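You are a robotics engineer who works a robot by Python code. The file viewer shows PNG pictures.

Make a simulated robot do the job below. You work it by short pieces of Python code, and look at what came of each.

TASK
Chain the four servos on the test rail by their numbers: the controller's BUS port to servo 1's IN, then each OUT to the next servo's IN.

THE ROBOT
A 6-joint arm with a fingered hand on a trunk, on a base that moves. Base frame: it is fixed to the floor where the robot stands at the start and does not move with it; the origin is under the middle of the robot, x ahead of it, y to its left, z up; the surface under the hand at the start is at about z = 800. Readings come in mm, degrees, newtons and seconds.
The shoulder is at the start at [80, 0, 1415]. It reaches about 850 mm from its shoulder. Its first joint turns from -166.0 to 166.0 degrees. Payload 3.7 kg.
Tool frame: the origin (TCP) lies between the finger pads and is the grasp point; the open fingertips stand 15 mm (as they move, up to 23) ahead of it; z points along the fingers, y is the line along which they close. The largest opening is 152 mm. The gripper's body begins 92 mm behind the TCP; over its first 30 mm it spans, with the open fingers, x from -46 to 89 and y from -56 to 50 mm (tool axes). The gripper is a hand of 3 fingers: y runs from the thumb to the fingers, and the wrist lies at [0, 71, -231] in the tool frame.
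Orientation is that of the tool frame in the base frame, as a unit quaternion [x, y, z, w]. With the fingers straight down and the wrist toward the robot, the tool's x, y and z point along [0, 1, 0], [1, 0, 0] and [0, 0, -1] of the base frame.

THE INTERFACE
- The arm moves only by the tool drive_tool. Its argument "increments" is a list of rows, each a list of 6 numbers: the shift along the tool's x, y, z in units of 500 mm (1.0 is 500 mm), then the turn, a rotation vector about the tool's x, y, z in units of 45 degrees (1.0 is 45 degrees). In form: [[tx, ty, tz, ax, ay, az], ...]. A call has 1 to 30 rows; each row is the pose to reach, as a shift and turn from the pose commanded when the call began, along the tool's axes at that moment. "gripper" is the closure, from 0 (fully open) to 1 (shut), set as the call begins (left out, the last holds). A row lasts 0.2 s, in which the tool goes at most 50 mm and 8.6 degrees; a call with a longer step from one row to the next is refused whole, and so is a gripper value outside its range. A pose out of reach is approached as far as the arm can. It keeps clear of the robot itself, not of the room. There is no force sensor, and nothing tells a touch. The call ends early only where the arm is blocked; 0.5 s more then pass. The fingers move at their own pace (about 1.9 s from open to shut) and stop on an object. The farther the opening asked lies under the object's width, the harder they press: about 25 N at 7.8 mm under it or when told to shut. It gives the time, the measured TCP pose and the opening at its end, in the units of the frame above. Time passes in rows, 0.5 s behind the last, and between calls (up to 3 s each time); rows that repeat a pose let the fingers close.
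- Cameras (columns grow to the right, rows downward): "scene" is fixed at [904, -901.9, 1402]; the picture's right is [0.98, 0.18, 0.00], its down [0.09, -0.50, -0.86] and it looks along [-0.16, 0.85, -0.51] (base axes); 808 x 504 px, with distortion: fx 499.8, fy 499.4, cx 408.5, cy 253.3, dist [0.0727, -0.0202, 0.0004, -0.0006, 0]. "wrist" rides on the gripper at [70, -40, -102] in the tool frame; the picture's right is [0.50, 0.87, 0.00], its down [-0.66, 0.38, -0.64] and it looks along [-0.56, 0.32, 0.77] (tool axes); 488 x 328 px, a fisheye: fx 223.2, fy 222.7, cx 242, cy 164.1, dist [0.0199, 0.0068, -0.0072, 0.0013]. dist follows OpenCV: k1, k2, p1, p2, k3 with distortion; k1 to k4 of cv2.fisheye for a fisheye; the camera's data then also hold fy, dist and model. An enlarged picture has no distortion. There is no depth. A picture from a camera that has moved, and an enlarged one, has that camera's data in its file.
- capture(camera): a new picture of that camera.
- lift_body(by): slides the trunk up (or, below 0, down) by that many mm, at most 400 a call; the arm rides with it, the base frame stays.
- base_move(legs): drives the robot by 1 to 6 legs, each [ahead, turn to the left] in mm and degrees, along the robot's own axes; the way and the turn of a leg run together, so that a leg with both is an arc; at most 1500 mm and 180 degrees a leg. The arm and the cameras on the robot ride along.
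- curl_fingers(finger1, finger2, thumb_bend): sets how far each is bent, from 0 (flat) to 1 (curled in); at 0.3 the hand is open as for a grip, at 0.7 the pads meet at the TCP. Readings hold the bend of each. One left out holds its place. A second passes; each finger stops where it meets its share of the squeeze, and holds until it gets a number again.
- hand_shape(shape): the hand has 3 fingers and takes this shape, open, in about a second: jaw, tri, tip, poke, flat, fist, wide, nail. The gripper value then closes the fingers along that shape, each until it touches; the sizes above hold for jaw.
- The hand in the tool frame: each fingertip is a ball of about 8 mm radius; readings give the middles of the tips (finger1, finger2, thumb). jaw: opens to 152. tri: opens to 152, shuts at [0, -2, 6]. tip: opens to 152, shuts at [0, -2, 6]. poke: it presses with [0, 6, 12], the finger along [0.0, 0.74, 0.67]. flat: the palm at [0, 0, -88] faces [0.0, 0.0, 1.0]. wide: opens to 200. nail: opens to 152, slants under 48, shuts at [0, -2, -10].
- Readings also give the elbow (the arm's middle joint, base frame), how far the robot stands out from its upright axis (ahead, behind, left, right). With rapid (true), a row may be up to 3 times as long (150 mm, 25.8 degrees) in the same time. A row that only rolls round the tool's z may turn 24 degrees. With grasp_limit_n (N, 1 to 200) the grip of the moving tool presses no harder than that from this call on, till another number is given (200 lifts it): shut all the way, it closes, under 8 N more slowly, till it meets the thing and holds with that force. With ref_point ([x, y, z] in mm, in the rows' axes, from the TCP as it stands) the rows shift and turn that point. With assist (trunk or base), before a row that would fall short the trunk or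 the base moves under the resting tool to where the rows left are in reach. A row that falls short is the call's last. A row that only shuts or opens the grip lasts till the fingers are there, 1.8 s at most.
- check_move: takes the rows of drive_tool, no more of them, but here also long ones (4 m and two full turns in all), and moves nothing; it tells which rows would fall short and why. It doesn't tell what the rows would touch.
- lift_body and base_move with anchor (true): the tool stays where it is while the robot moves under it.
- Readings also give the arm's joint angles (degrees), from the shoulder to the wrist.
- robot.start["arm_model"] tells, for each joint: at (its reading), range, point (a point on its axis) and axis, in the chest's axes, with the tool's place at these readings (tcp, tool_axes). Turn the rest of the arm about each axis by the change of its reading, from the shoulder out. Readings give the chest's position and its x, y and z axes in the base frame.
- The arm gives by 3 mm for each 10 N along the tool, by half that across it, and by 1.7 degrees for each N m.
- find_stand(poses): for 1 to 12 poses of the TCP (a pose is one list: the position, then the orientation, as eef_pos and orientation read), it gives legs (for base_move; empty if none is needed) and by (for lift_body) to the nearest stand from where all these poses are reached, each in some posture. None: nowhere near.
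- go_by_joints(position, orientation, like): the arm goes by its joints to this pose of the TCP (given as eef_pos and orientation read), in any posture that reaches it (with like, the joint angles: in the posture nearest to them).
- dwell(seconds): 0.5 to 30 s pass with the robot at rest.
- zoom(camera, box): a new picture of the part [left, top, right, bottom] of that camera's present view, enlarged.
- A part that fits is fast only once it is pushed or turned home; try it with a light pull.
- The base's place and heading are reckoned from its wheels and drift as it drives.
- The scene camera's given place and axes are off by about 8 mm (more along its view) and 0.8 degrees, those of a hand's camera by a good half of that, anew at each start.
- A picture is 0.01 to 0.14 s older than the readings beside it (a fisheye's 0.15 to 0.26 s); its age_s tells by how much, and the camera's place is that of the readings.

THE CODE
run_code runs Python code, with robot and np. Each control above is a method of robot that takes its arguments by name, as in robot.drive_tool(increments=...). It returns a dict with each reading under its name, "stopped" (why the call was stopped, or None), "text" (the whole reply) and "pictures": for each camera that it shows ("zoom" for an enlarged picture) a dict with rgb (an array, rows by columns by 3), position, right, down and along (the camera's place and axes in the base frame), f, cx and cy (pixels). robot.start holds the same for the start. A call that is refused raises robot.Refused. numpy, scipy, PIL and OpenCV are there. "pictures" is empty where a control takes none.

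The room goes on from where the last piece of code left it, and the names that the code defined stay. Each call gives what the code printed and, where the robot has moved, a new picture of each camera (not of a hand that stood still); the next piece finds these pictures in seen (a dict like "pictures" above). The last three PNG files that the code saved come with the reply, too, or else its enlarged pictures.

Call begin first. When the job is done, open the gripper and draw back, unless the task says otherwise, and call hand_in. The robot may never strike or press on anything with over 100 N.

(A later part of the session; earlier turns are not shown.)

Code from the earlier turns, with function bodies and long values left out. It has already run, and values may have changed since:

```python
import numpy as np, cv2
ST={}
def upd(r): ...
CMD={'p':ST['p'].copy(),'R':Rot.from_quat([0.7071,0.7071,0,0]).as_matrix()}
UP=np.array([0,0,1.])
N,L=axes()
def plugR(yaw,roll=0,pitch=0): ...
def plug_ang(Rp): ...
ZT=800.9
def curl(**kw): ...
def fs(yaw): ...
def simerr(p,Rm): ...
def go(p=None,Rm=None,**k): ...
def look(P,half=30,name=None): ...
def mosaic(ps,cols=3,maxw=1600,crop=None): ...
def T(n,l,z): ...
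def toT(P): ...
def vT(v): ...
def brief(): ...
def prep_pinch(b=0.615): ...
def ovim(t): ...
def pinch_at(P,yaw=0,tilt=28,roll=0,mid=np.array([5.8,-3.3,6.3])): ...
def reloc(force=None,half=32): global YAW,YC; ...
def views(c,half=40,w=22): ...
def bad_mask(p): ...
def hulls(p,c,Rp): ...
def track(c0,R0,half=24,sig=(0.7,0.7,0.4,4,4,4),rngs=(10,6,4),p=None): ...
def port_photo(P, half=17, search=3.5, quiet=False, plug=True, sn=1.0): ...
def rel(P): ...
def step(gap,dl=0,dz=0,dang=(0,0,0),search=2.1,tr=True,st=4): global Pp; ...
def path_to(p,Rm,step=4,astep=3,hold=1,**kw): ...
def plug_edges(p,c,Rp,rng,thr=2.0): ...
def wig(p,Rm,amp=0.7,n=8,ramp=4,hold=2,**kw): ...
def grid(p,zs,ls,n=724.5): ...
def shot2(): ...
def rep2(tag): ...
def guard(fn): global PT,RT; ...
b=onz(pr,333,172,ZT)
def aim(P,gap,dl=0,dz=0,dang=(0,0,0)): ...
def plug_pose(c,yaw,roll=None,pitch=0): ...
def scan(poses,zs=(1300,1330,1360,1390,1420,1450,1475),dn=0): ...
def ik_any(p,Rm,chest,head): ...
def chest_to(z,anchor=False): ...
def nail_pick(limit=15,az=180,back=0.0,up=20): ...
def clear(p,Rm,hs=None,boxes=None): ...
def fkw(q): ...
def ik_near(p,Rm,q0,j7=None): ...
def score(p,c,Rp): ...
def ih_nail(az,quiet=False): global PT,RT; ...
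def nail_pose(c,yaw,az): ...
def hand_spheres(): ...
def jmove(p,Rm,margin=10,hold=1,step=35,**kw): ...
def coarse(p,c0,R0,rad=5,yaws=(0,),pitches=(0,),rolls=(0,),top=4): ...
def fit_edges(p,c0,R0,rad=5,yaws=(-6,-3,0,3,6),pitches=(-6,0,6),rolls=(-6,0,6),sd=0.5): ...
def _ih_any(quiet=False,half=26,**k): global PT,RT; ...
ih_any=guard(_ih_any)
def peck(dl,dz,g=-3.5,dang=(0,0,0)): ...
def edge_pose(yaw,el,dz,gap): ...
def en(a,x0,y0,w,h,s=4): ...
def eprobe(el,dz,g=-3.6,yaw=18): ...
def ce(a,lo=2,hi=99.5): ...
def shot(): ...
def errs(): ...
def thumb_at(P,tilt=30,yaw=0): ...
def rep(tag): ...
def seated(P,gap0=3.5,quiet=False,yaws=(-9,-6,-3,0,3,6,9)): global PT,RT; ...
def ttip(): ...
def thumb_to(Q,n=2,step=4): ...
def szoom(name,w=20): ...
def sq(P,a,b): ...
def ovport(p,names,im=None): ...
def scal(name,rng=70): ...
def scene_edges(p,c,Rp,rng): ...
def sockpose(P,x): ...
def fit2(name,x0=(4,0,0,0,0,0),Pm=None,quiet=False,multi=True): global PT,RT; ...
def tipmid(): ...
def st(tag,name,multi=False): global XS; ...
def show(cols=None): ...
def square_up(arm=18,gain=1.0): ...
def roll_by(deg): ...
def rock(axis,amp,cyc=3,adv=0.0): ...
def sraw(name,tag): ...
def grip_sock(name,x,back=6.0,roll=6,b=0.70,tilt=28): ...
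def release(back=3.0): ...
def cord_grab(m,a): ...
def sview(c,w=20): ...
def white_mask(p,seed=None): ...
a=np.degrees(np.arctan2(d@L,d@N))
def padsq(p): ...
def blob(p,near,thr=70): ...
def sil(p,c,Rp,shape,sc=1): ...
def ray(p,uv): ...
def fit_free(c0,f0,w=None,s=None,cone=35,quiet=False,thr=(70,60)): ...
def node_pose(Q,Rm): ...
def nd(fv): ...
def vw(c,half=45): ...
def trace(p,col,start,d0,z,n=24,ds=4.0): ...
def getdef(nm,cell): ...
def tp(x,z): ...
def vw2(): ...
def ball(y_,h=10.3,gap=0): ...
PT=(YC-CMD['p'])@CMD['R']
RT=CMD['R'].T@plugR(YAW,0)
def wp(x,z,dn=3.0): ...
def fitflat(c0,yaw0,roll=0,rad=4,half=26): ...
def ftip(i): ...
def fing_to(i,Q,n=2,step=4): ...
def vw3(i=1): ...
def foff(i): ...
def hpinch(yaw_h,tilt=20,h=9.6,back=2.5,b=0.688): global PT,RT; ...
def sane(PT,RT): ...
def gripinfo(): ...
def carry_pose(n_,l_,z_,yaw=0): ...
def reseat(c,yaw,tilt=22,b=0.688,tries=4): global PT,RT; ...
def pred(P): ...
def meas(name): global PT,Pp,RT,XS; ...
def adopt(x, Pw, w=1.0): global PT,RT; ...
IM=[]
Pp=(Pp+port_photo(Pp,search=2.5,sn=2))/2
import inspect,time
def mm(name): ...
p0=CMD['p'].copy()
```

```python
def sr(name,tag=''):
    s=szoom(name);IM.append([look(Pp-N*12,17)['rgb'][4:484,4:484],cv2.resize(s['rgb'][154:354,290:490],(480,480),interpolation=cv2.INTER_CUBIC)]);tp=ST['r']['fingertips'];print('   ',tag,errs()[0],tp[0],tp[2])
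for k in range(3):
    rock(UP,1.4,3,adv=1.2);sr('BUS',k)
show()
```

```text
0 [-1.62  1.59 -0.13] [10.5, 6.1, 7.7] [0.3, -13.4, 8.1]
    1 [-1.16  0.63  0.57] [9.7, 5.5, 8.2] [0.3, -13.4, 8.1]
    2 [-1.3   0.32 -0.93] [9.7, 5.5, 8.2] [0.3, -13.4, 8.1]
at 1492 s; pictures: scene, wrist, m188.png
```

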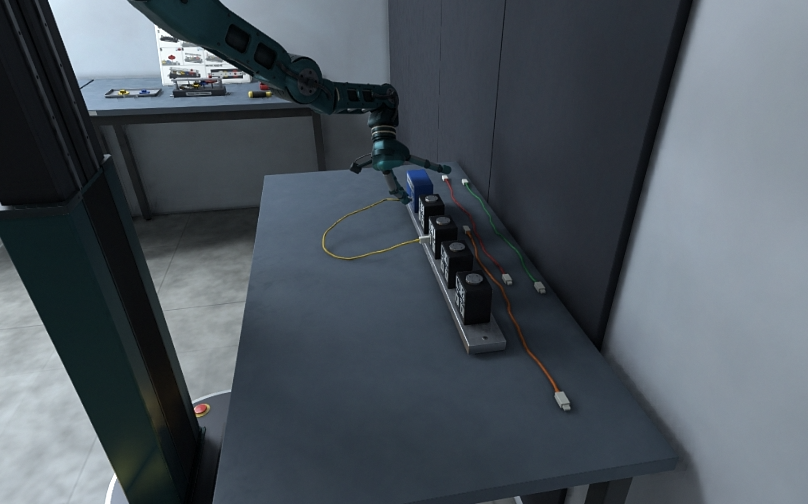

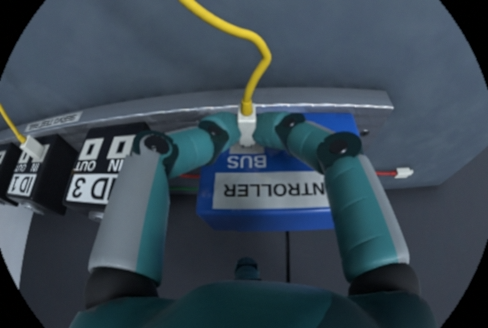

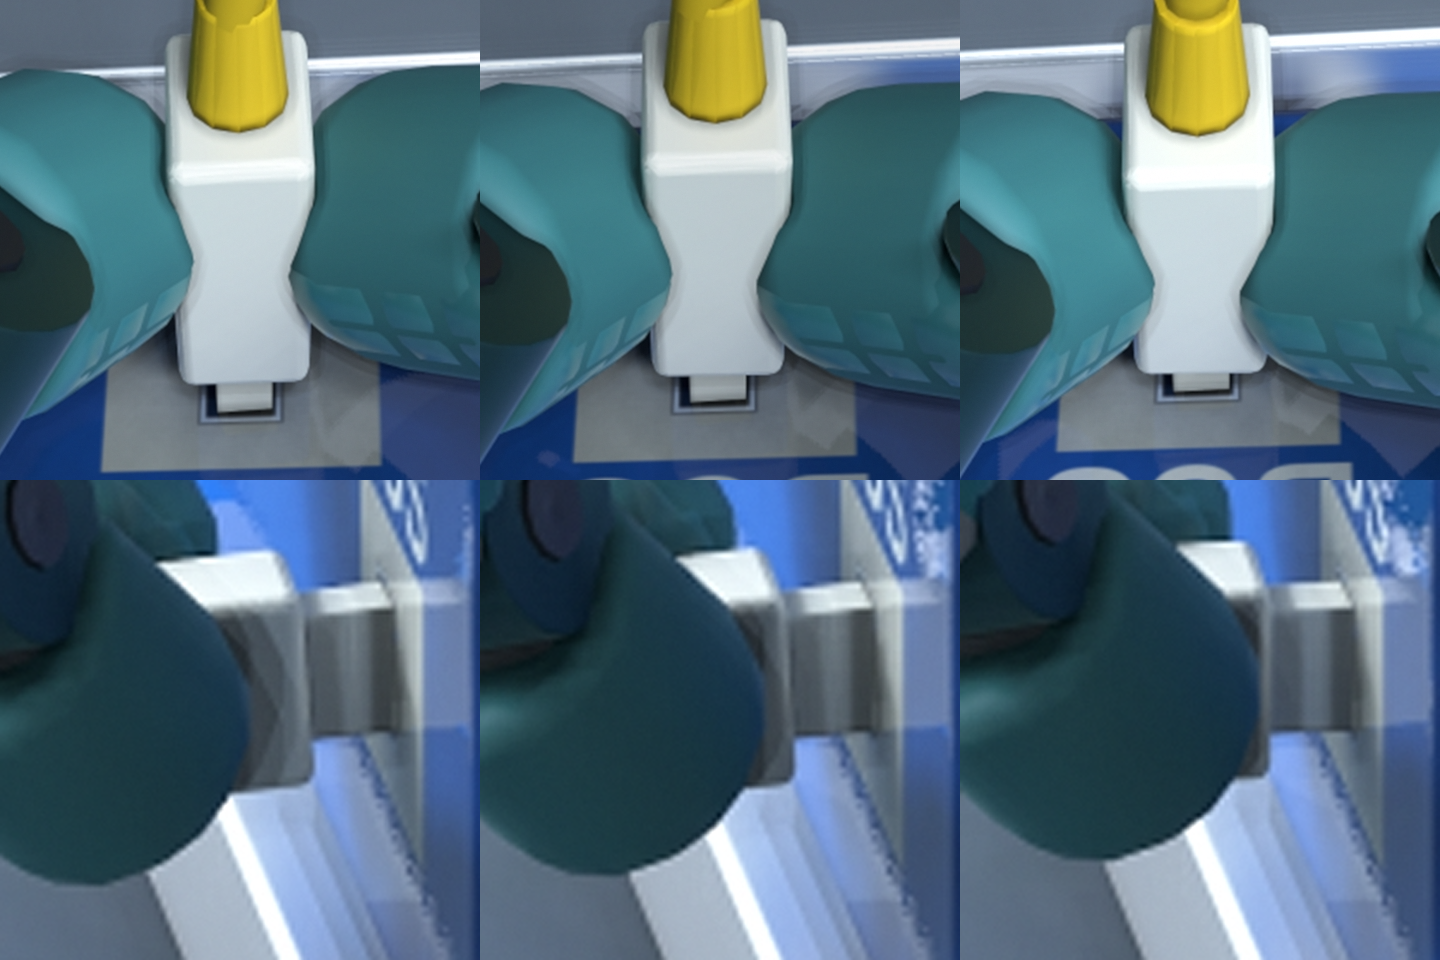

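```python
print(np.round(pred(Pp),1))
for k in range(3):
    path_to(CMD['p']-N*1.2-UP*0.3,CMD['R'],step=0.6,hold=1);sr('BUS',k)
show()
```

```text
[ 8.4 -1.3 -0.6  0.  -0.   0. ]
    0 [-0.17  1.53  0.37] [9.7, 5.5, 8.2] [0.3, -13.4, 8.1]
    1 [0.89 0.61 0.07] [9.7, 5.5, 8.2] [0.3, -13.4, 8.1]
    2 [ 0.33  0.23 -0.43] [9.7, 5.5, 8.2] [0.3, -13.4, 8.1]
at 1495 s; pictures: scene, wrist, m189.png
```

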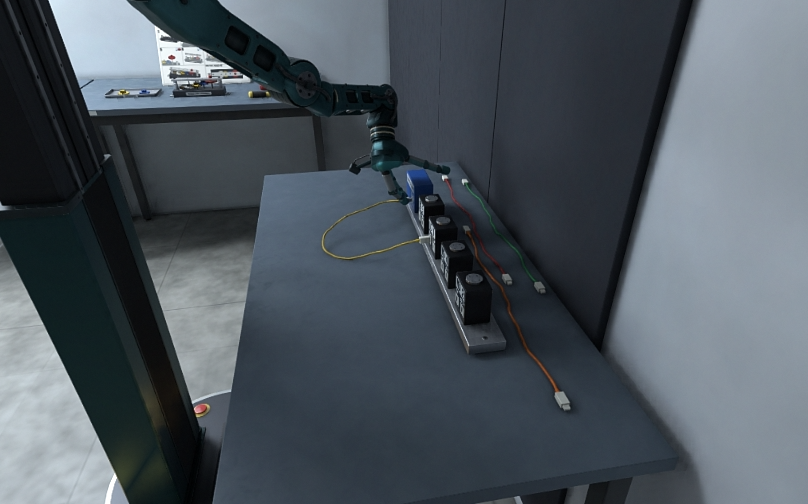

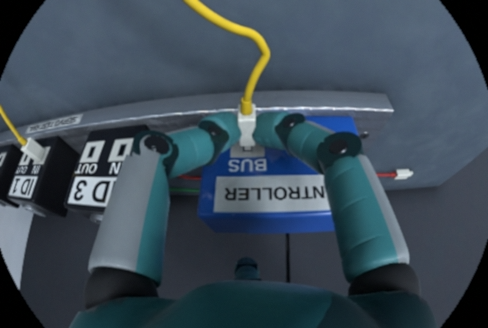

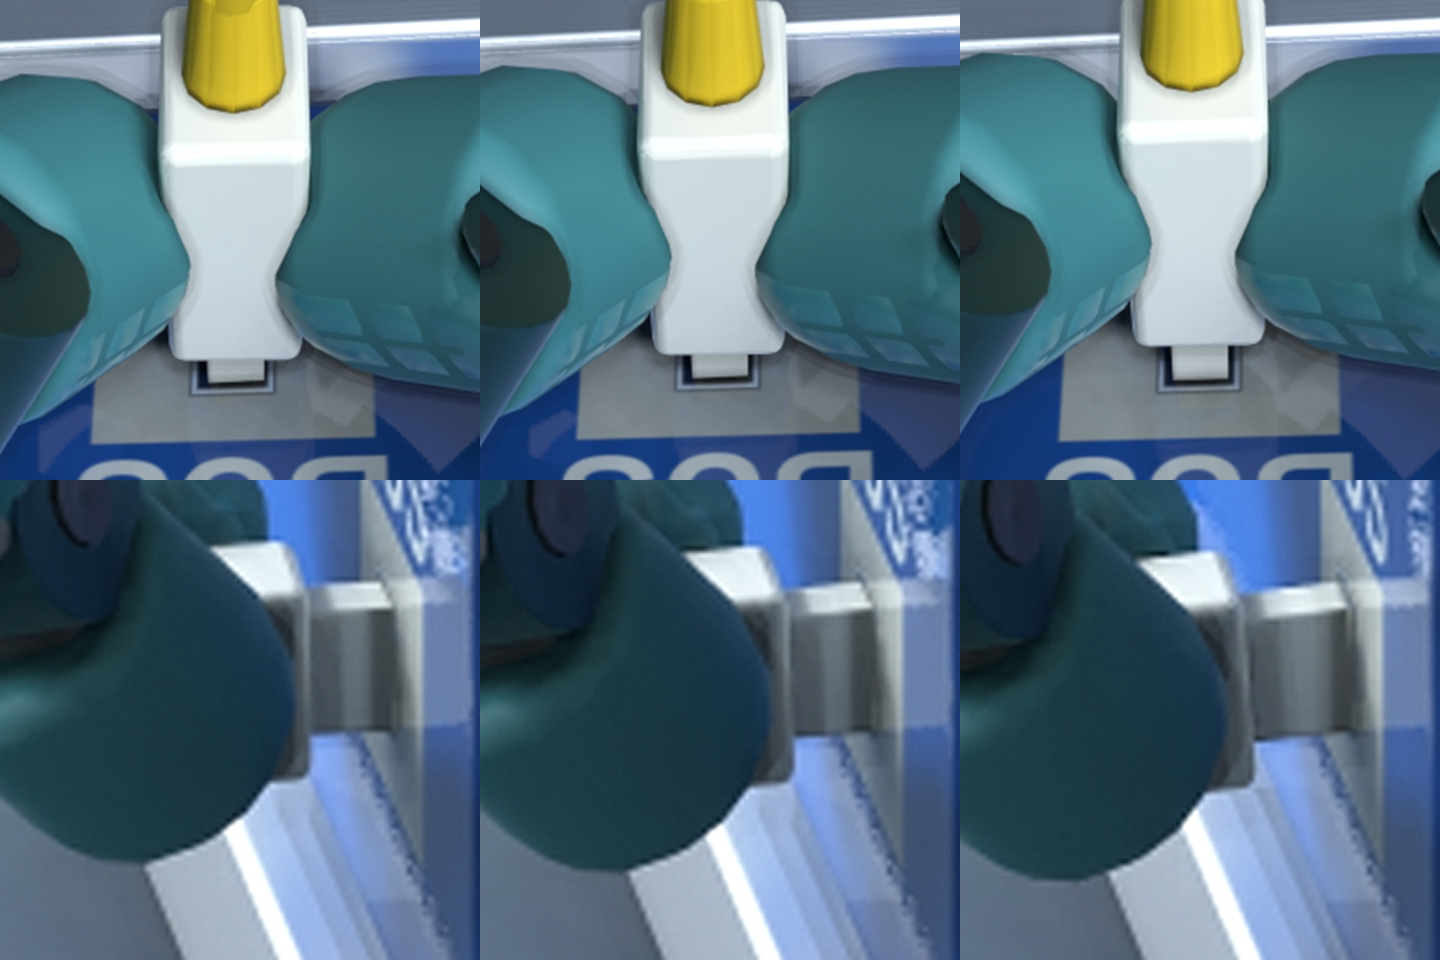

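```python
path_to(CMD['p']+N*2.0+UP*0.2,CMD['R'],step=0.6,hold=1);sr('BUS','in')
upd(robot.drive_tool(increments=[[0]*6],grasp_limit_n=60))
curl(finger1=0.70,thumb_bend=0.70);sr('BUS','tight')
show()
```

```text
in [-1.32  0.3  -0.73] [9.7, 5.5, 8.2] [0.3, -13.4, 8.1]
tips [[14.4, 8.4, 10.9], [-103.1, 59.7, -15.9], [-0.2, -8.3, 7.1]] [0.64, 0.0, 0.7]
    tight [-1.46 -0.07  0.27] [14.4, 8.4, 10.9] [-0.2, -8.3, 7.1]
at 1498 s; pictures: scene, wrist, m190.png
```

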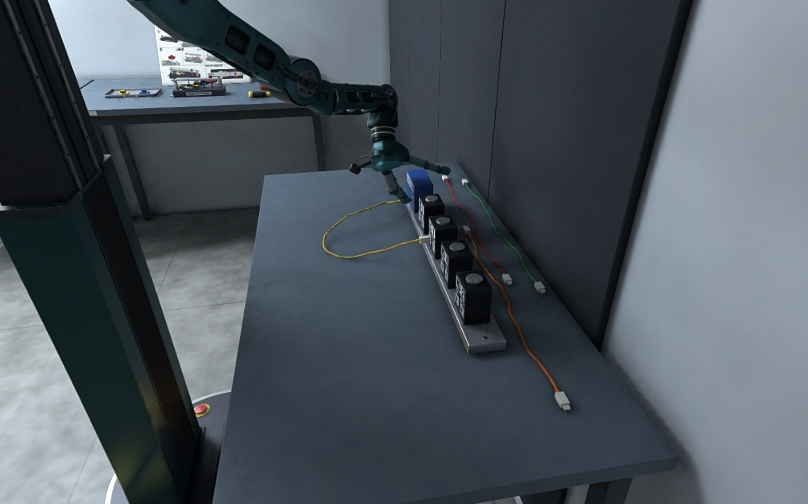

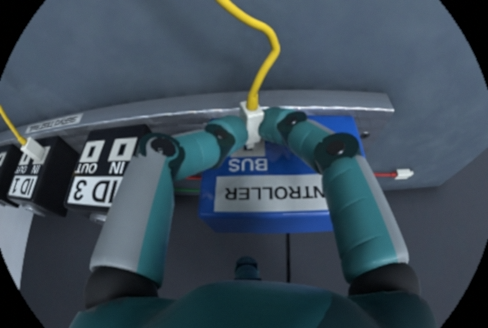

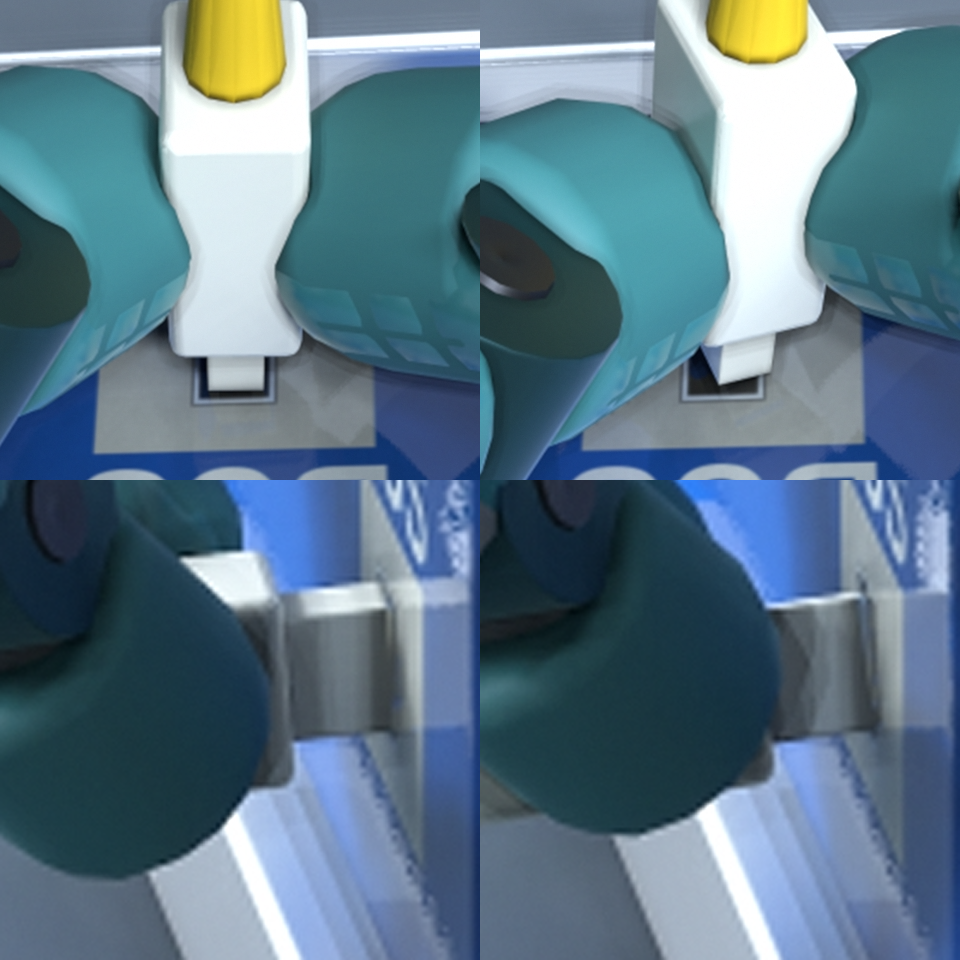

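```python
path_to(CMD['p']-N*25,CMD['R'],step=4,hold=1)
```

```text
at 1500 s; pictures: scene, wrist
```

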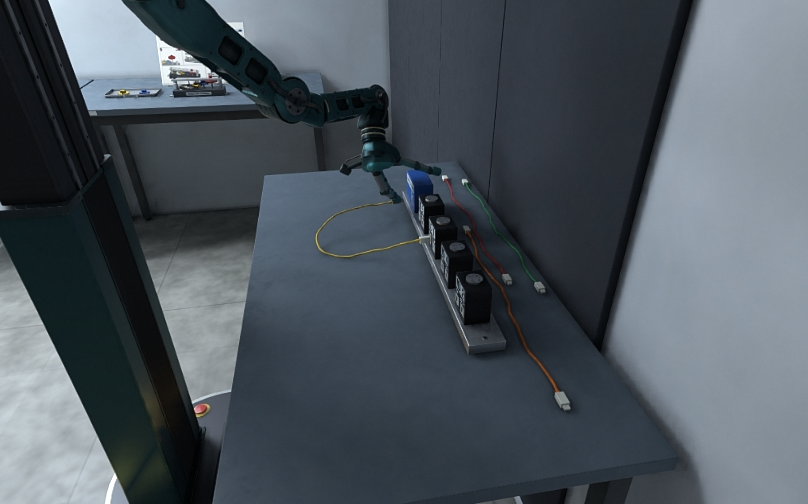

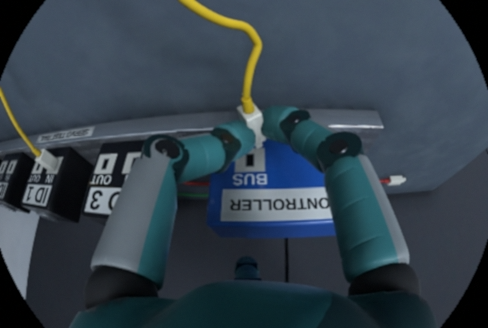

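```python
c=CMD['p']+CMD['R']@PT
p=look(c,24);print(ST['r']['fingertips'],ST['r']['bend'])
try:
    t=ih_any();print(PT,plug_ang(CMD['R']@RT));gripinfo()
except Exception as e: print(e)
import linecache,re
def finddef(nm):
    out=[]
    for k,v in linecache.cache.items():
        if k.startswith('code') and len(v)>2:
            src=''.join(v[2]);m=re.search(r'^def %s\(.*?(?=^\S|\Z)'%nm,src,re.M|re.S)
            if m: out.append((int(k[4:]),m.group(0)))
    return sorted(out)[-1] if out else None
for nm in ['ih_any','fit_any','fit3','fit_free','nail_pick','fitflat']:
    print(finddef(nm))
```

```text
[[14.6, 8.9, 11.5], [-103.1, 59.7, -15.9], [-0.3, -4.1, 4.1]] [0.63, 0.0, 0.7]
in hand [ 3.31  1.56 12.57] ang [-7.57 87.1  -0.32] rel [ -2.47  88.04 -22.  ] score 25 0.035
[ 3.31  1.56 12.57] [-7.57 87.1  -0.32]
tips in plug frame (along, up) [[-6.5, -1.1], [-2.6, 7.8]] [14.6  8.9 11.5] [-0.3 -4.1  4.1]
None
(105, "def fit_any(p,c0,yaw0,rolls=(-60,-30,0,30,60,90),zprior=3,quiet=False):\n    C=contour(p,pp(p,c0[None])[0],25*p['f']/np.linalg.norm(c0-p['position']))\n    cc=onz(p,*C.mean(0),c0[2]);res=[]\n    for roll in rolls:\n        c,Rp,info=fit_plug(p,cc,plugR(yaw0,roll),C=C,prior=[30,30,zprior,40,40,60]);res.append((info['inl']-info['med'],c,Rp,info))\n    res.sort(key=lambda r:-r[0])\n    if not quiet:\n        for r in res[:3]:print(toT(r[1]),plug_ang(r[2]),r[3]['med'],r[3]['inl'],'low',round(min((r[1]+plug_parts(DIM)[0]@r[2].T)[:,2])-ZT,1))\n    return res[0][1:]\n")
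None
(237, "def fit_free(c0,f0,w=None,s=None,cone=35,quiet=False,thr=(70,60)):\n    w=look(c0,36) if w is None else w;s=sview(c0,16) if s is None else s\n    mw,uw=blob(w,c0,thr[0]);ms,us=blob(s,c0,thr[1]);d1,d2=ray(w,uw),ray(s,us)\n    tt=np.linalg.lstsq(np.c_[d1,-d2],s['position']-w['position'],rcond=None)[0];c=w['position']+d1*tt[0]\n    PP=plug_parts(DIM);sc=3;M=[m[::sc,::sc][:m.shape[0]//sc,:m.shape[1]//sc] for m in(mw,ms)];OK=[~cv2.dilate(bad_mask(p).astype(np.uint8),np.ones((3,3))).astype(bool)[::sc,::sc][:m.shape[0]//sc,:m.shape[1]//sc] for p,m in((w,mw),(s,ms))]\n    rng=np.random.default_rng(0)\n    def cost(x,R0):\n        Rp=Rot.from_rotvec(np.radians(x[3:6])).as_matrix()@R0;cc=c+x[:3];e=0\n        for i,(p,m,ok) in enumerate(zip((w,s),M,OK)):\n            k=sil(p,cc+(s['right']*x[6]+s['down']*x[7])*i,Rp,p['rgb'].shape,sc).astype(bool)&ok\n            e+=1-(k&m).sum()/max(1,(k|m).sum())\n        return e+1e-3*(x[6]**2+x[7]**2)/4\n    y0=np.degrees(np.arctan2(f0@L,f0@N));p0=np.degrees(np.arcsin(f0[2]));B0=plugR(y0,0,p0);c_=[]\n    for dy in np.linspace(-cone,cone,5):\n        for dp in np.linspace(-cone,cone,5):\n            for ro in range(0,180,22):\n                R0=B0@Rot.from_euler('ZYX',[dy,dp,ro],degrees=True).as_matrix();x=np.r_[-R0[:,0]*1.5,np.zeros(5)];c_.append((cost(x,R0),x,R0))\n    c_.sort(key=lambda r:r[0]);res=[]\n    for e,x,R0 in c_[:5]:\n        sg=np.array([1.2]*3+[7]*3+[.8]*2)\n        for it in range(260):\n            xn=x+sg*rng.normal(size=8)*(rng.random(8)<0.45)*(1-it/300);en=cost(xn,R0)\n            if en<e:e,x=en,xn\n        res.append((e,x,Rot.from_rotvec(np.radians(x[3:6])).as_matrix()@R0))\n    res.sort(key=lambda r:r[0]);e,x,Rp=res[0];cc=c+x[:3]\n    if not quiet:\n        for r in res[:3]:print('cost %.3f'%r[0],toT(c+r[1][:3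]),np.round(plug_ang(r[2]),0))\n    ims=[]\n    for i,p in enumerate((w,s)):\n        ims.append(ovim((p,cc+(s['right']*x[6]+s['down']*x[7])*i,Rp,None)))\n    return cc,Rp,ims\n")
(170, "def nail_pick(limit=15,az=180,back=0.0,up=20):\n    upd(robot.hand_shape(shape='nail'))\n    go(YC+UP*50,ori(az,YAW,0),gripper=0.72,hold=8,quiet=True,grasp_limit_n=30)\n    reloc(force=0,half=36);go(YC+UP*32,ori(az,YAW,0),hold=2,quiet=True);t=reloc(force=0)\n    Rm=ori(az,YAW,0);G=YC-Rm@np.array([0,-4.6,0])-fs(YAW)[0]*back;G[2]=ZT-1.0\n    go(G+UP*12,Rm,step=10,quiet=True);go(G,Rm,step=4,hold=1,quiet=True)\n    r=go(G,Rm,hold=8,gripper=1.0,grasp_limit_n=limit,quiet=True)\n    r=go(G+UP*up,Rm,step=6,hold=1,quiet=True);print(r['fingertips'],r['opening'])\n    return G,Rm,t\n")
(263, "def fitflat(c0,yaw0,roll=0,rad=4,half=26):\n    p=look(c0,half);t=fit_edges(p,c0,plugR(yaw0,roll),rad=rad,yaws=(-8,0,8),pitches=(0,),rolls=(0,),sd=0.3);print('plug-RC',vT(t[1]-RC),plug_ang(t[2]),'score %.0f'%t[3]['score']);return t\n")
at 1500 s; pictures: 2556_zoom.png, 2557_zoom.png
```

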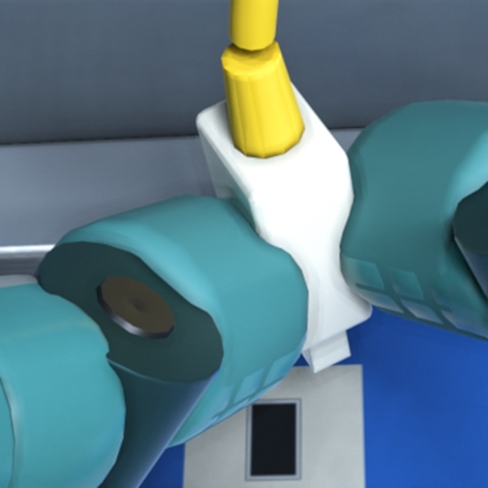

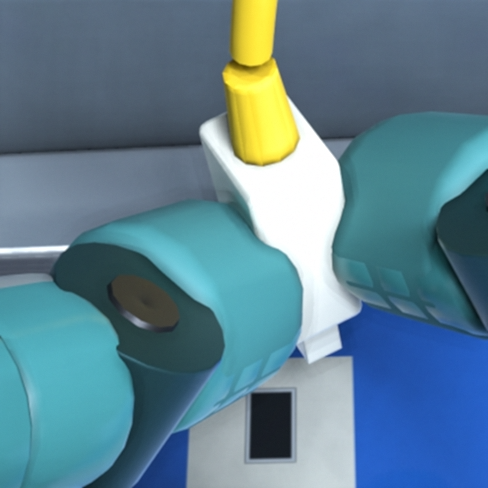

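```python
tp=np.array(ST['r']['fingertips']);d=CMD['R']@(tp[0]-tp[2]);print(vT(d),toT(tipmid()))
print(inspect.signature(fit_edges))
dd=vT(d)/np.linalg.norm(d);print('roll',np.degrees(np.arcsin(dd[2])),'yaw',np.degrees(np.arctan2(-dd[0],dd[1])))
c0=tipmid()-UP*3.5-N*2
best=[]
for ro in (60,75,105,120):
    try:
        t=fit_edges(p,c0,plugR(8,ro),rad=5,yaws=(-8,0,8),pitches=(-10,0,10),rolls=(0,),sd=0.3);print(ro,toT(t[1]),plug_ang(t[2]),t[3]['score']);best.append(t)
    except Exception as e: print(e)
t=max(best,key=lambda t:t[3]['score']);mosaic([ovim(t) for t in best],cols=4,maxw=1600)
```

```text
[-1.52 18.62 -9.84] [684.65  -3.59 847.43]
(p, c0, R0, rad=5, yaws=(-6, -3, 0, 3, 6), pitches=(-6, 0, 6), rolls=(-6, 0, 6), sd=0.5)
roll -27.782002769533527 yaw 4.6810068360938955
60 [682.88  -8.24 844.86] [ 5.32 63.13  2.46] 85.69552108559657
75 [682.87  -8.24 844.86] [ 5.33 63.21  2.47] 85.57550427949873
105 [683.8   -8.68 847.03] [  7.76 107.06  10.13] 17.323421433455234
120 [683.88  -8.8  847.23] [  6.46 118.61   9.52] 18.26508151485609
at 1500 s; pictures: m191.png
```

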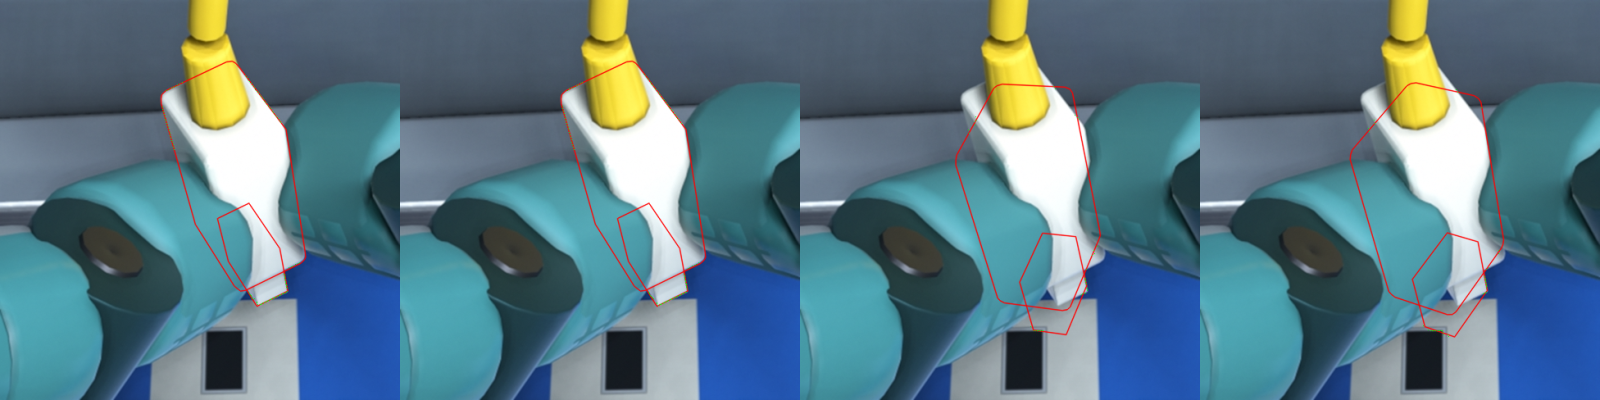

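```python
PT=(t[1]-CMD['p'])@CMD['R'];RT=CMD['R'].T@t[2];gripinfo()
def ftips(p_,R_): return [toT(p_+R_@np.array(x)) for x in ST['r']['fingertips']]
for l_ in(-20,-60):
  for ro in(83,90):
    P,Rm=plug_pose(T(590,l_,ZT+7.3),0,ro);print(l_,ro,simerr(P,Rm),ftips(P,Rm))
```

```text
tips in plug frame (along, up) [[2.3, 5.1], [2.5, 5.4]] [14.6  8.9 11.5] [-0.3 -4.1  4.1]
-20 83 (1.3415265101883174e-12, array([ -34.39,   14.3 ,    0.  ,   82.83,   -7.97, -113.23,  -12.95])) [array([592.29,  -8.55, 811.9 ]), array([699.46, -62.02, 865.21]), array([592.51, -29.46, 814.81])]
-20 90 (3.123543044084761e-13, array([ -30.44,   11.41,    0.  ,   86.19,   -2.71, -109.68,  -16.  ])) [array([592.29,  -9.08, 813.27]), array([699.46, -68.65, 859.66]), array([592.51, -30.19, 813.6 ])]
-60 83 (1.1656861154113345, array([ -29.14,   10.6 ,    0.  ,   88.04,   -9.59, -113.93,  -18.81])) [array([592.29, -48.55, 811.9 ]), array([ 699.46, -102.02,  865.21]), array([592.51, -69.46, 814.81])]
-60 90 (1.3627124951162857e-09, array([ -24.74,    8.21,    0.  ,   90.52,   -3.98, -110.47,  -22.07])) [array([592.29, -49.08, 813.27]), array([ 699.46, -108.65,  859.66]), array([592.51, -70.19, 813.6 ])]
at 1500 s; pictures: none, as the robot has not moved
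```

```python
go(CMD['p']-N*60-UP*8,step=20,quiet=True)
go(*plug_pose(T(590,-20,ZT+14),0,85),step=15,astep=4,hold=1,quiet=True)
c=CMD['p']+CMD['R']@PT;p=look(c,24)
t=fit_edges(p,c,CMD['R']@RT,rad=4,sd=0.3);print(toT(t[1]),plug_ang(t[2]),t[3]['score'],ST['r']['fingertips']);mosaic([ovim(t),sview(c,25)['rgb']],cols=2,maxw=1600)
```

```text
Traceback (most recent call last):
  File "code294", line 1, in <module>
    go(CMD['p']-N*60-UP*8,step=20,quiet=True)
    ~~^^^^^^^^^^^^^^^^^^^^^^^^^^^^^^^^^^^^^^^
  File "code27", line 12, in go
    if w>1: raise RuntimeError('not reachable in sim %.1f %s'%(w,q))
            ^^^^^^^^^^^^^^^^^^^^^^^^^^^^^^^^^^^^^^^^^^^^^^^^^^^^^^^^
RuntimeError: not reachable in sim 14.0 [ -43.05   28.59    0.     61.2   -25.38 -115.    -11.16]
at 1500 s; pictures: none, as the robot has not moved
```

```python
P,Rm=plug_pose(T(592,-20,ZT+16),0,86);print(simerr(P,Rm),ST['r']['joints'] if 'joints' in ST['r'] else ST['r'].keys())
P1,R1=plug_pose(T(660,-12,ZT+45),2,76);print(simerr(P1,R1),ftips(P1,R1),ftips(CMD['p'],CMD['R']))
P2,R2=plug_pose(T(605,-20,ZT+40),0,86);print(simerr(P2,R2),ftips(P2,R2))
```

```text
(2.796187843276002e-09, array([ -32.57,   13.33,    0.  ,   85.9 ,   -5.87, -113.5 ,  -14.58])) dict_keys(['stopped', 'text', 'time_s', 'eef_pos', 'orientation', 'opening', 'shape', 'bend', 'fingertips', 'joint angles', 'elbow', "joints allow a turn about the tool's z of", 'trunk travel left (down, up)', 'robot x, y, heading', 'stands out', 'chest position', 'chest axes', 'pictures'])
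(1.3395627405881698, array([ -33.39,   29.19,    0.  ,   66.87,  -15.34, -115.  ,  -17.5 ])) [array([661.88,  -0.11, 848.18]), array([770.6 , -42.92, 907.6 ]), array([662.81, -20.49, 853.61])] [array([684.06,   3.95, 844.54]), array([790.73, -18.42, 917.39]), array([685.59, -14.67, 854.39])]
(8.089090535862965, array([ -31.4 ,   14.56,    0.  ,   87.99,   -6.23, -115.  ,  -16.26])) [array([607.29,  -8.76, 845.19]), array([714.46, -64.95, 895.63]), array([607.51, -29.79, 847.  ])]
at 1500 s; pictures: none, as the robot has not moved
```

```python
print(scan([(CMD['p'],CMD['R']),(P1,R1),(P2,R2),(P,Rm)],[1386,1400,1415,1430]))
```

```text
1386 [(45, -109, -13), (66, -114, -17), None, (85, -113, -14)]
1400 [(40, -105, -11), (63, -111, -16), (84, -114, -15), (82, -109, -14)]
1415 [(32, -100, -8), (59, -108, -15), (81, -110, -15), (78, -106, -13)]
1430 [(13, -89, -3), (54, -104, -14), (78, -107, -15), (75, -103, -13)]
None
at 1500 s; pictures: none, as the robot has not moved
```

```python
chest_to(1410,anchor=False)
print(toT(CMD['p']),toT(ST['p']))
P1,R1=plug_pose(T(660,-12,ZT+55),2,76)
go(P1,R1,step=15,astep=4,quiet=True);go(P2,R2,step=15,astep=4,quiet=True)
go(*plug_pose(T(592,-20,ZT+14),0,86),step=10,astep=4,hold=1,quiet=True)
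c=CMD['p']+CMD['R']@PT;p=look(c,24)
t=fit_edges(p,c,CMD['R']@RT,rad=4,sd=0.3);print(toT(t[1]),plug_ang(t[2]),t[3]['score'],ST['r']['fingertips']);mosaic([ovim(t),sview(c,25)['rgb']],cols=2,maxw=1600)
```

```text
tcp(T) [685.66 -11.04 884.6 ] err [0. 0. 0.] 0.00 deg q [ -38.4   38.8    0.    46.7  -25.9 -110.5  -13. ] open 5.6
chest [ 251.8 -167.3 1407.6]
[685.66 -11.04 884.6 ] [685.66 -11.04 884.6 ]
[592.13 -19.9  814.85] [ 0.63 85.53  0.56] 73.80781004784522 [[14.6, 8.9, 11.5], [-103.1, 59.7, -15.9], [-0.3, -4.1, 4.1]]
at 1504 s; pictures: scene, wrist, m192.png
```

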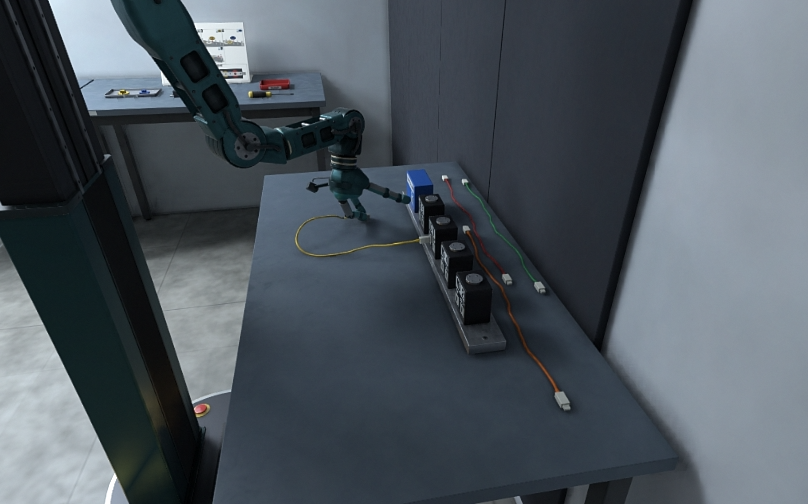

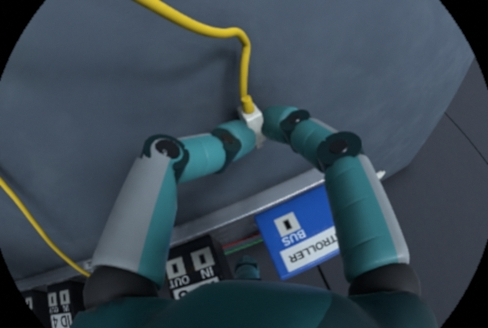

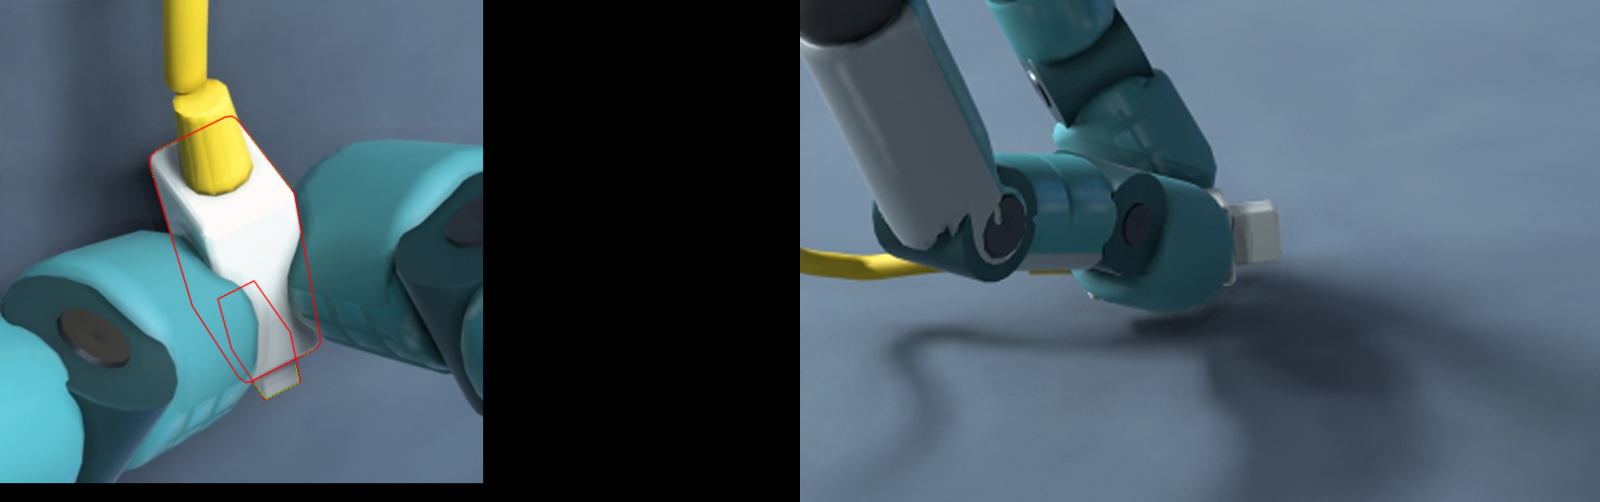

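```python
go(*plug_pose(T(592,-20,ZT+6.8),0,87),step=2,astep=2,hold=2,quiet=True);print(errs())
upd(robot.drive_tool(increments=[[0]*6],grasp_limit_n=20))
curl(finger1=0.56)
path_to(CMD['p']-L*3+UP*1,CMD['R'],step=1.5)
path_to(CMD['p']-L*2+UP*22,CMD['R'],step=5)
YC=T(592,-20,ZT+7);YAW=0
prep_pinch(0.6)
t=reloc();mosaic([ovim(t),sview(YC,25)['rgb']],cols=2,maxw=1600)
```

```text
(array([0.62, 0.91, 0.11]), array([-0.13,  0.  ,  0.13]))
tips [[28.5, 17.0, 7.4], [-97.2, 55.8, -10.7], [-0.1, -8.9, 6.4]] [0.56, 0.05, 0.69]
tips [[24.6, 14.4, 5.9], [-97.2, 55.8, -10.7], [0.0, -27.3, 6.5]] [0.6, 0.05, 0.6]
plug [589.55 -19.1  808.57] [-33.52  89.2    9.74] 0.014 0.97
at 1513 s; pictures: scene, wrist, m193.png
```

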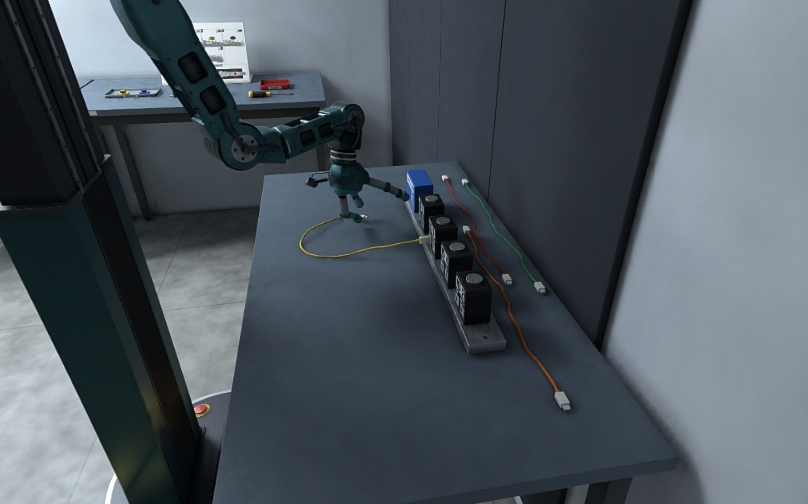

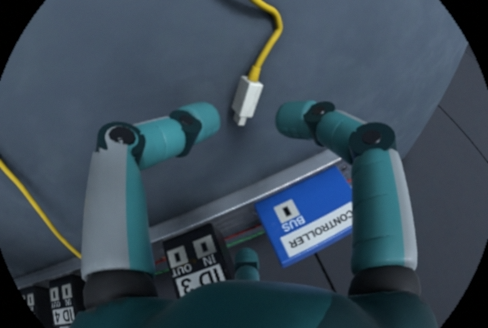

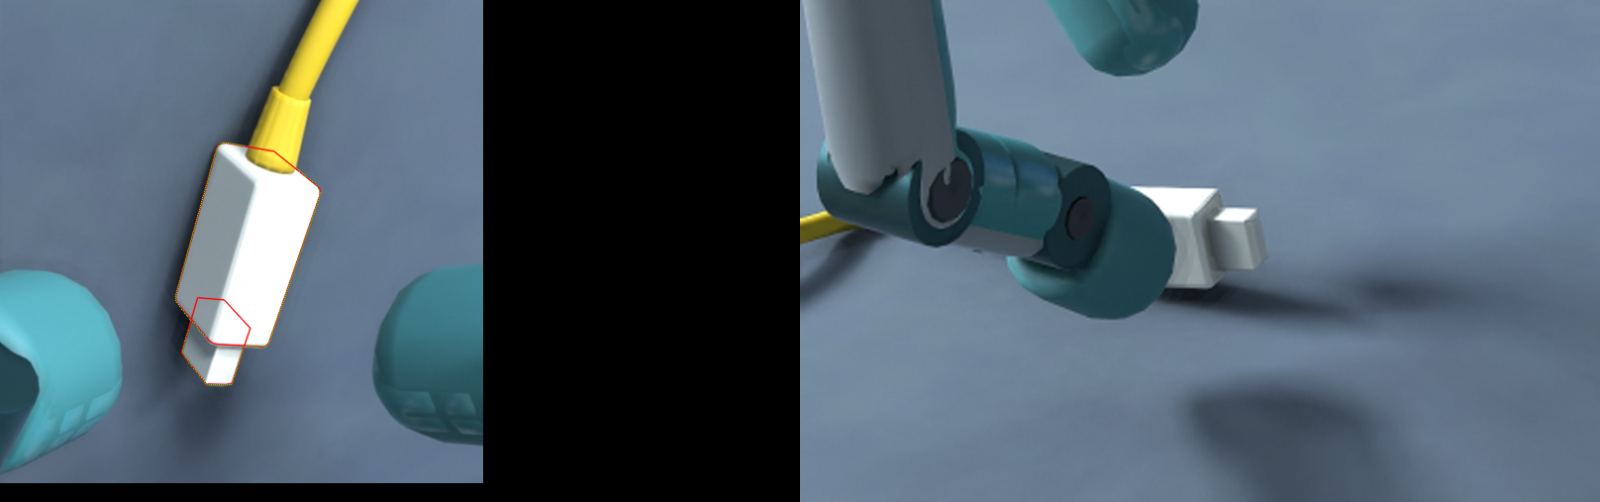

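```python
for yh in(-33,-25,-15):
  for tl in(20,28):
    P,Rm=pinch_at(YC+UP*2.5,yh,tl,0);print(yh,tl,simerr(P,Rm),toT(P+Rm@np.array([-103,60,-15])))
print(scan([pinch_at(YC+UP*2.5,yh,28,0) for yh in(-33,-25,-15)],[1410,1430,1450,1470]))
```

```text
-33 20 (2.174690698559269e-13, array([ -41.8 ,   30.95,    0.  ,   47.67,   -6.67, -111.91,   20.27])) [682.87 -79.2  874.13]
-33 28 (6.654690343819321e-12, array([ -45.82,   29.66,    0.  ,   48.14,  -11.22, -110.15,   26.56])) [674.61 -73.83 888.97]
-25 20 (7.618001341907213e-13, array([ -42.59,   28.73,    0.  ,   51.66,  -10.96, -112.57,   12.41])) [690.33 -65.62 874.13]
-25 28 (9.472482553823653e-13, array([ -46.55,   26.49,    0.  ,   53.74,  -15.42, -110.86,   18.54])) [681.4  -61.46 888.97]
-15 20 (1.7524756346691163e-11, array([ -43.39,   25.94,    0.  ,   56.51,  -16.21, -112.43,    2.31])) [696.88 -47.42 874.13]
-15 28 (4.5455755642888547e-13, array([ -47.18,   22.74,    0.  ,   60.07,  -20.44, -110.45,    8.27])) [687.36 -44.87 888.97]
1410 [(47, -109, 26), (53, -110, 18), (59, -110, 8)]
1430 [(37, -102, 28), (44, -104, 20), (52, -104, 10)]
1450 [(13, -87, 30), (33, -96, 22), (43, -98, 12)]
1470 [None, None, (30, -90, 15)]
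None
at 1513 s; pictures: none, as the robot has not moved
```

```python
def tipinfo(tag=''):
    tp=np.array(ST['r']['fingertips']);d=vT(ST['R']@(tp[0]-tp[2]));print(tag,tp[0],tp[2],ST['r']['bend'],'d %.1f roll %.1f yaw %.1f'%(np.linalg.norm(d),np.degrees(np.arcsin(d[2]/np.linalg.norm(d))),np.degrees(np.arctan2(-d[0],d[1]))),'z',[round(ftip(i)[2]-ZT,1) for i in(0,2)],errs()[0])
go(*pinch_at(YC+UP*30,-33,31,0),step=10,astep=5,hold=1,quiet=True)
t=reloc(force=90)
c=YC-fs(YAW)[0]*5.0;c[2]=ZT
go(*pinch_at(c+UP*17,YAW,31,2),step=5,hold=1,quiet=True,grasp_limit_n=25)
curl(finger1=0.648,thumb_bend=0.648)
go(*pinch_at(c+UP*9.8,YAW,31,2),step=2.5,hold=2,quiet=True);tipinfo('open')
curl(finger1=0.688,thumb_bend=0.68);tipinfo('weak')
a=look(YC,20)['rgb']
upd(robot.drive_tool(increments=[[0]*6],grasp_limit_n=60));tipinfo('limit')
curl(finger1=0.705);tipinfo('f1 .705')
b=look(YC,20)['rgb'];mosaic([a,b,sview(YC,25)['rgb']],cols=3,maxw=1600)
```

```text
Traceback (most recent call last):
  File "code300", line 3, in <module>
    go(*pinch_at(YC+UP*30,-33,31,0),step=10,astep=5,hold=1,quiet=True)
    ~~^^^^^^^^^^^^^^^^^^^^^^^^^^^^^^^^^^^^^^^^^^^^^^^^^^^^^^^^^^^^^^^^
  File "code27", line 12, in go
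    if w>1: raise RuntimeError('not reachable in sim %.1f %s'%(w,q))
            ^^^^^^^^^^^^^^^^^^^^^^^^^^^^^^^^^^^^^^^^^^^^^^^^^^^^^^^^
RuntimeError: not reachable in sim 7.5 [ -47.45   28.38    0.     54.54  -13.73 -115.     27.96]
at 1513 s; pictures: none, as the robot has not moved
```

```python
chest_to(1430,anchor=True)
go(*pinch_at(YC+UP*26,-33,31,0),step=10,astep=5,hold=1,quiet=True)
t=reloc(force=90)
c=YC-fs(YAW)[0]*5.0;c[2]=ZT
go(*pinch_at(c+UP*17,YAW,31,2),step=5,hold=1,quiet=True,grasp_limit_n=25)
curl(finger1=0.648,thumb_bend=0.648)
go(*pinch_at(c+UP*9.8,YAW,31,2),step=2.5,hold=2,quiet=True);tipinfo('open')
curl(finger1=0.688,thumb_bend=0.68);tipinfo('weak')
a=look(YC,20)['rgb']
upd(robot.drive_tool(increments=[[0]*6],grasp_limit_n=60));tipinfo('limit')
curl(finger1=0.705);tipinfo('f1 .705')
b=look(YC,20)['rgb'];mosaic([a,b,sview(YC,25)['rgb']],cols=3,maxw=1600)
```

```text
tcp(T) [596.01 -33.78 841.5 ] err [ 0.46 -0.57 -0.59] 0.12 deg q [ -31.3   12.8    0.    79.8   -5.2 -106.4  -15. ] open 32.4
chest [ 251.5 -167.8 1427.7]
plug [589.13 -19.73 809.33] [-33.66  89.38  10.03] 0.028 1.0
tips [[17.3, 10.4, 6.4], [-97.2, 55.8, -10.7], [0.3, -19.8, 6.2]] [0.64, 0.05, 0.64]
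open [17.3 10.4  6.4] [  0.3 -19.3   6.6] [0.64, 0.05, 0.65] d 34.2 roll 2.2 yaw -33.9 z [np.float64(11.3), np.float64(10.0)] [-0.17  0.28  2.67]
tips [[6.3, 3.7, 3.3], [-97.2, 55.8, -10.7], [-0.3, -17.6, 4.2]] [0.71, 0.05, 0.63]
weak [6.3 3.7 3.3] [ -0.3 -17.6   4.2] [0.71, 0.05, 0.63] d 22.3 roll 10.4 yaw -43.7 z [np.float64(14.8), np.float64(10.8)] [0.43 0.15 0.67]
limit [15.6  8.9  7.2] [ -0.5 -10.5   5.5] [0.65, 0.05, 0.7] d 25.3 roll -6.4 yaw -27.5 z [np.float64(8.5), np.float64(11.3)] [0.24 0.76 0.17]
tips [[11.1, 6.1, 8.8], [-97.2, 55.8, -10.7], [-0.3, -13.3, 8.2]] [0.66, 0.05, 0.69]
f1 .705 [11.1  6.1  8.8] [ -0.3 -13.3   8.2] [0.66, 0.05, 0.69] d 22.5 roll 0.5 yaw -34.3 z [np.float64(9.4), np.float64(9.2)] [0.58 1.92 1.27]
at 1522 s; pictures: scene, wrist, m194.png
```

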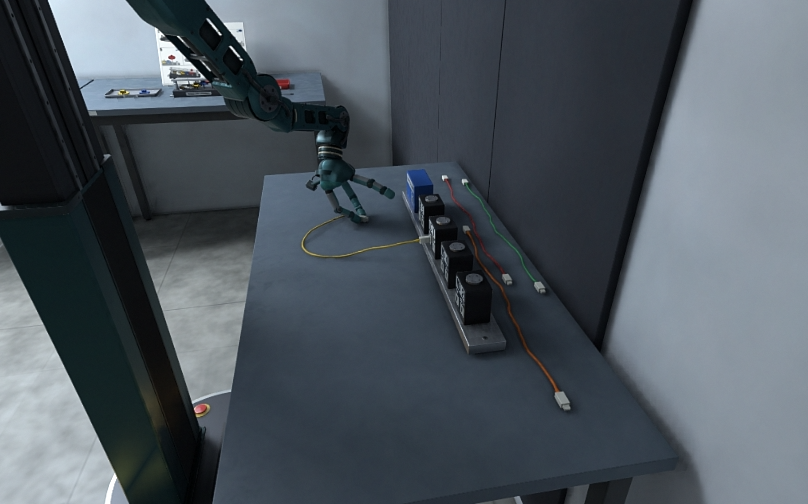

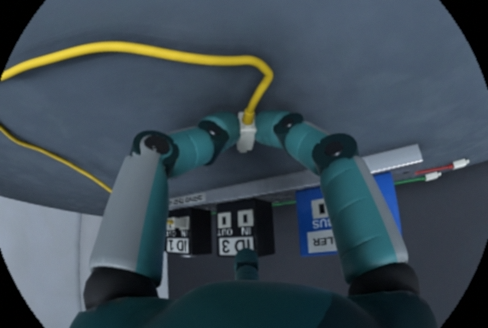

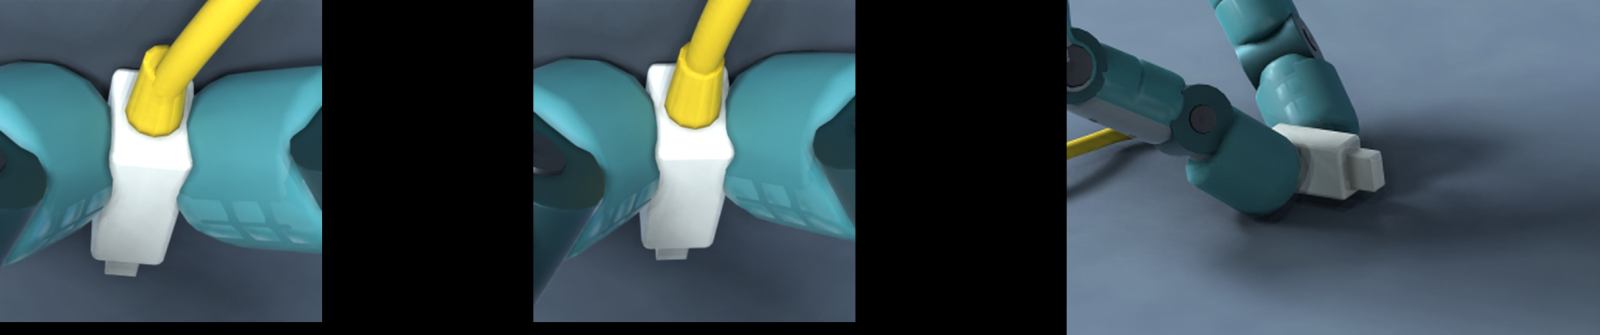

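```python
PT=(np.r_[YC[:2],ZT+7]-CMD['p'])@CMD['R'];RT=CMD['R'].T@plugR(YAW,90,0);ROLL=90
go(CMD['p']+UP*16,step=5,hold=1,quiet=True);tipinfo('lift')
def ihf(rad=5,**k):
    global PT,RT
    c=CMD['p']+CMD['R']@PT;p=look(c,24)
    t=fit_edges(p,c,CMD['R']@RT,rad=rad,yaws=(-8,0,8),pitches=(-10,0,10),rolls=(-12,0,12),sd=0.3)
    PT=(t[1]-ST['p'])@ST['R'];RT=ST['R'].T@t[2];print('plug',toT(t[1]),plug_ang(t[2]),'score %.0f'%t[3]['score'],PT);gripinfo();return t
t=ihf();mosaic([ovim(t),sview(t[1],25)['rgb']],cols=2,maxw=1600)
```

```text
lift [ 9.5  6.2 10. ] [  0.1 -13.    7.8] [0.66, 0.05, 0.69] d 21.5 roll -1.2 yaw -40.1 z [np.float64(23.4), np.float64(23.9)] [ 0.13  0.48 -0.33]
plug [588.14 -21.47 823.66] [-42.93  88.43   7.06] score 64 [ 1.74 -3.88 11.29]
tips in plug frame (along, up) [[-4.0, 1.5], [-2.9, 1.2]] [ 9.5  6.2 10. ] [  0.1 -13.    7.8]
at 1523 s; pictures: scene, wrist, m195.png
```

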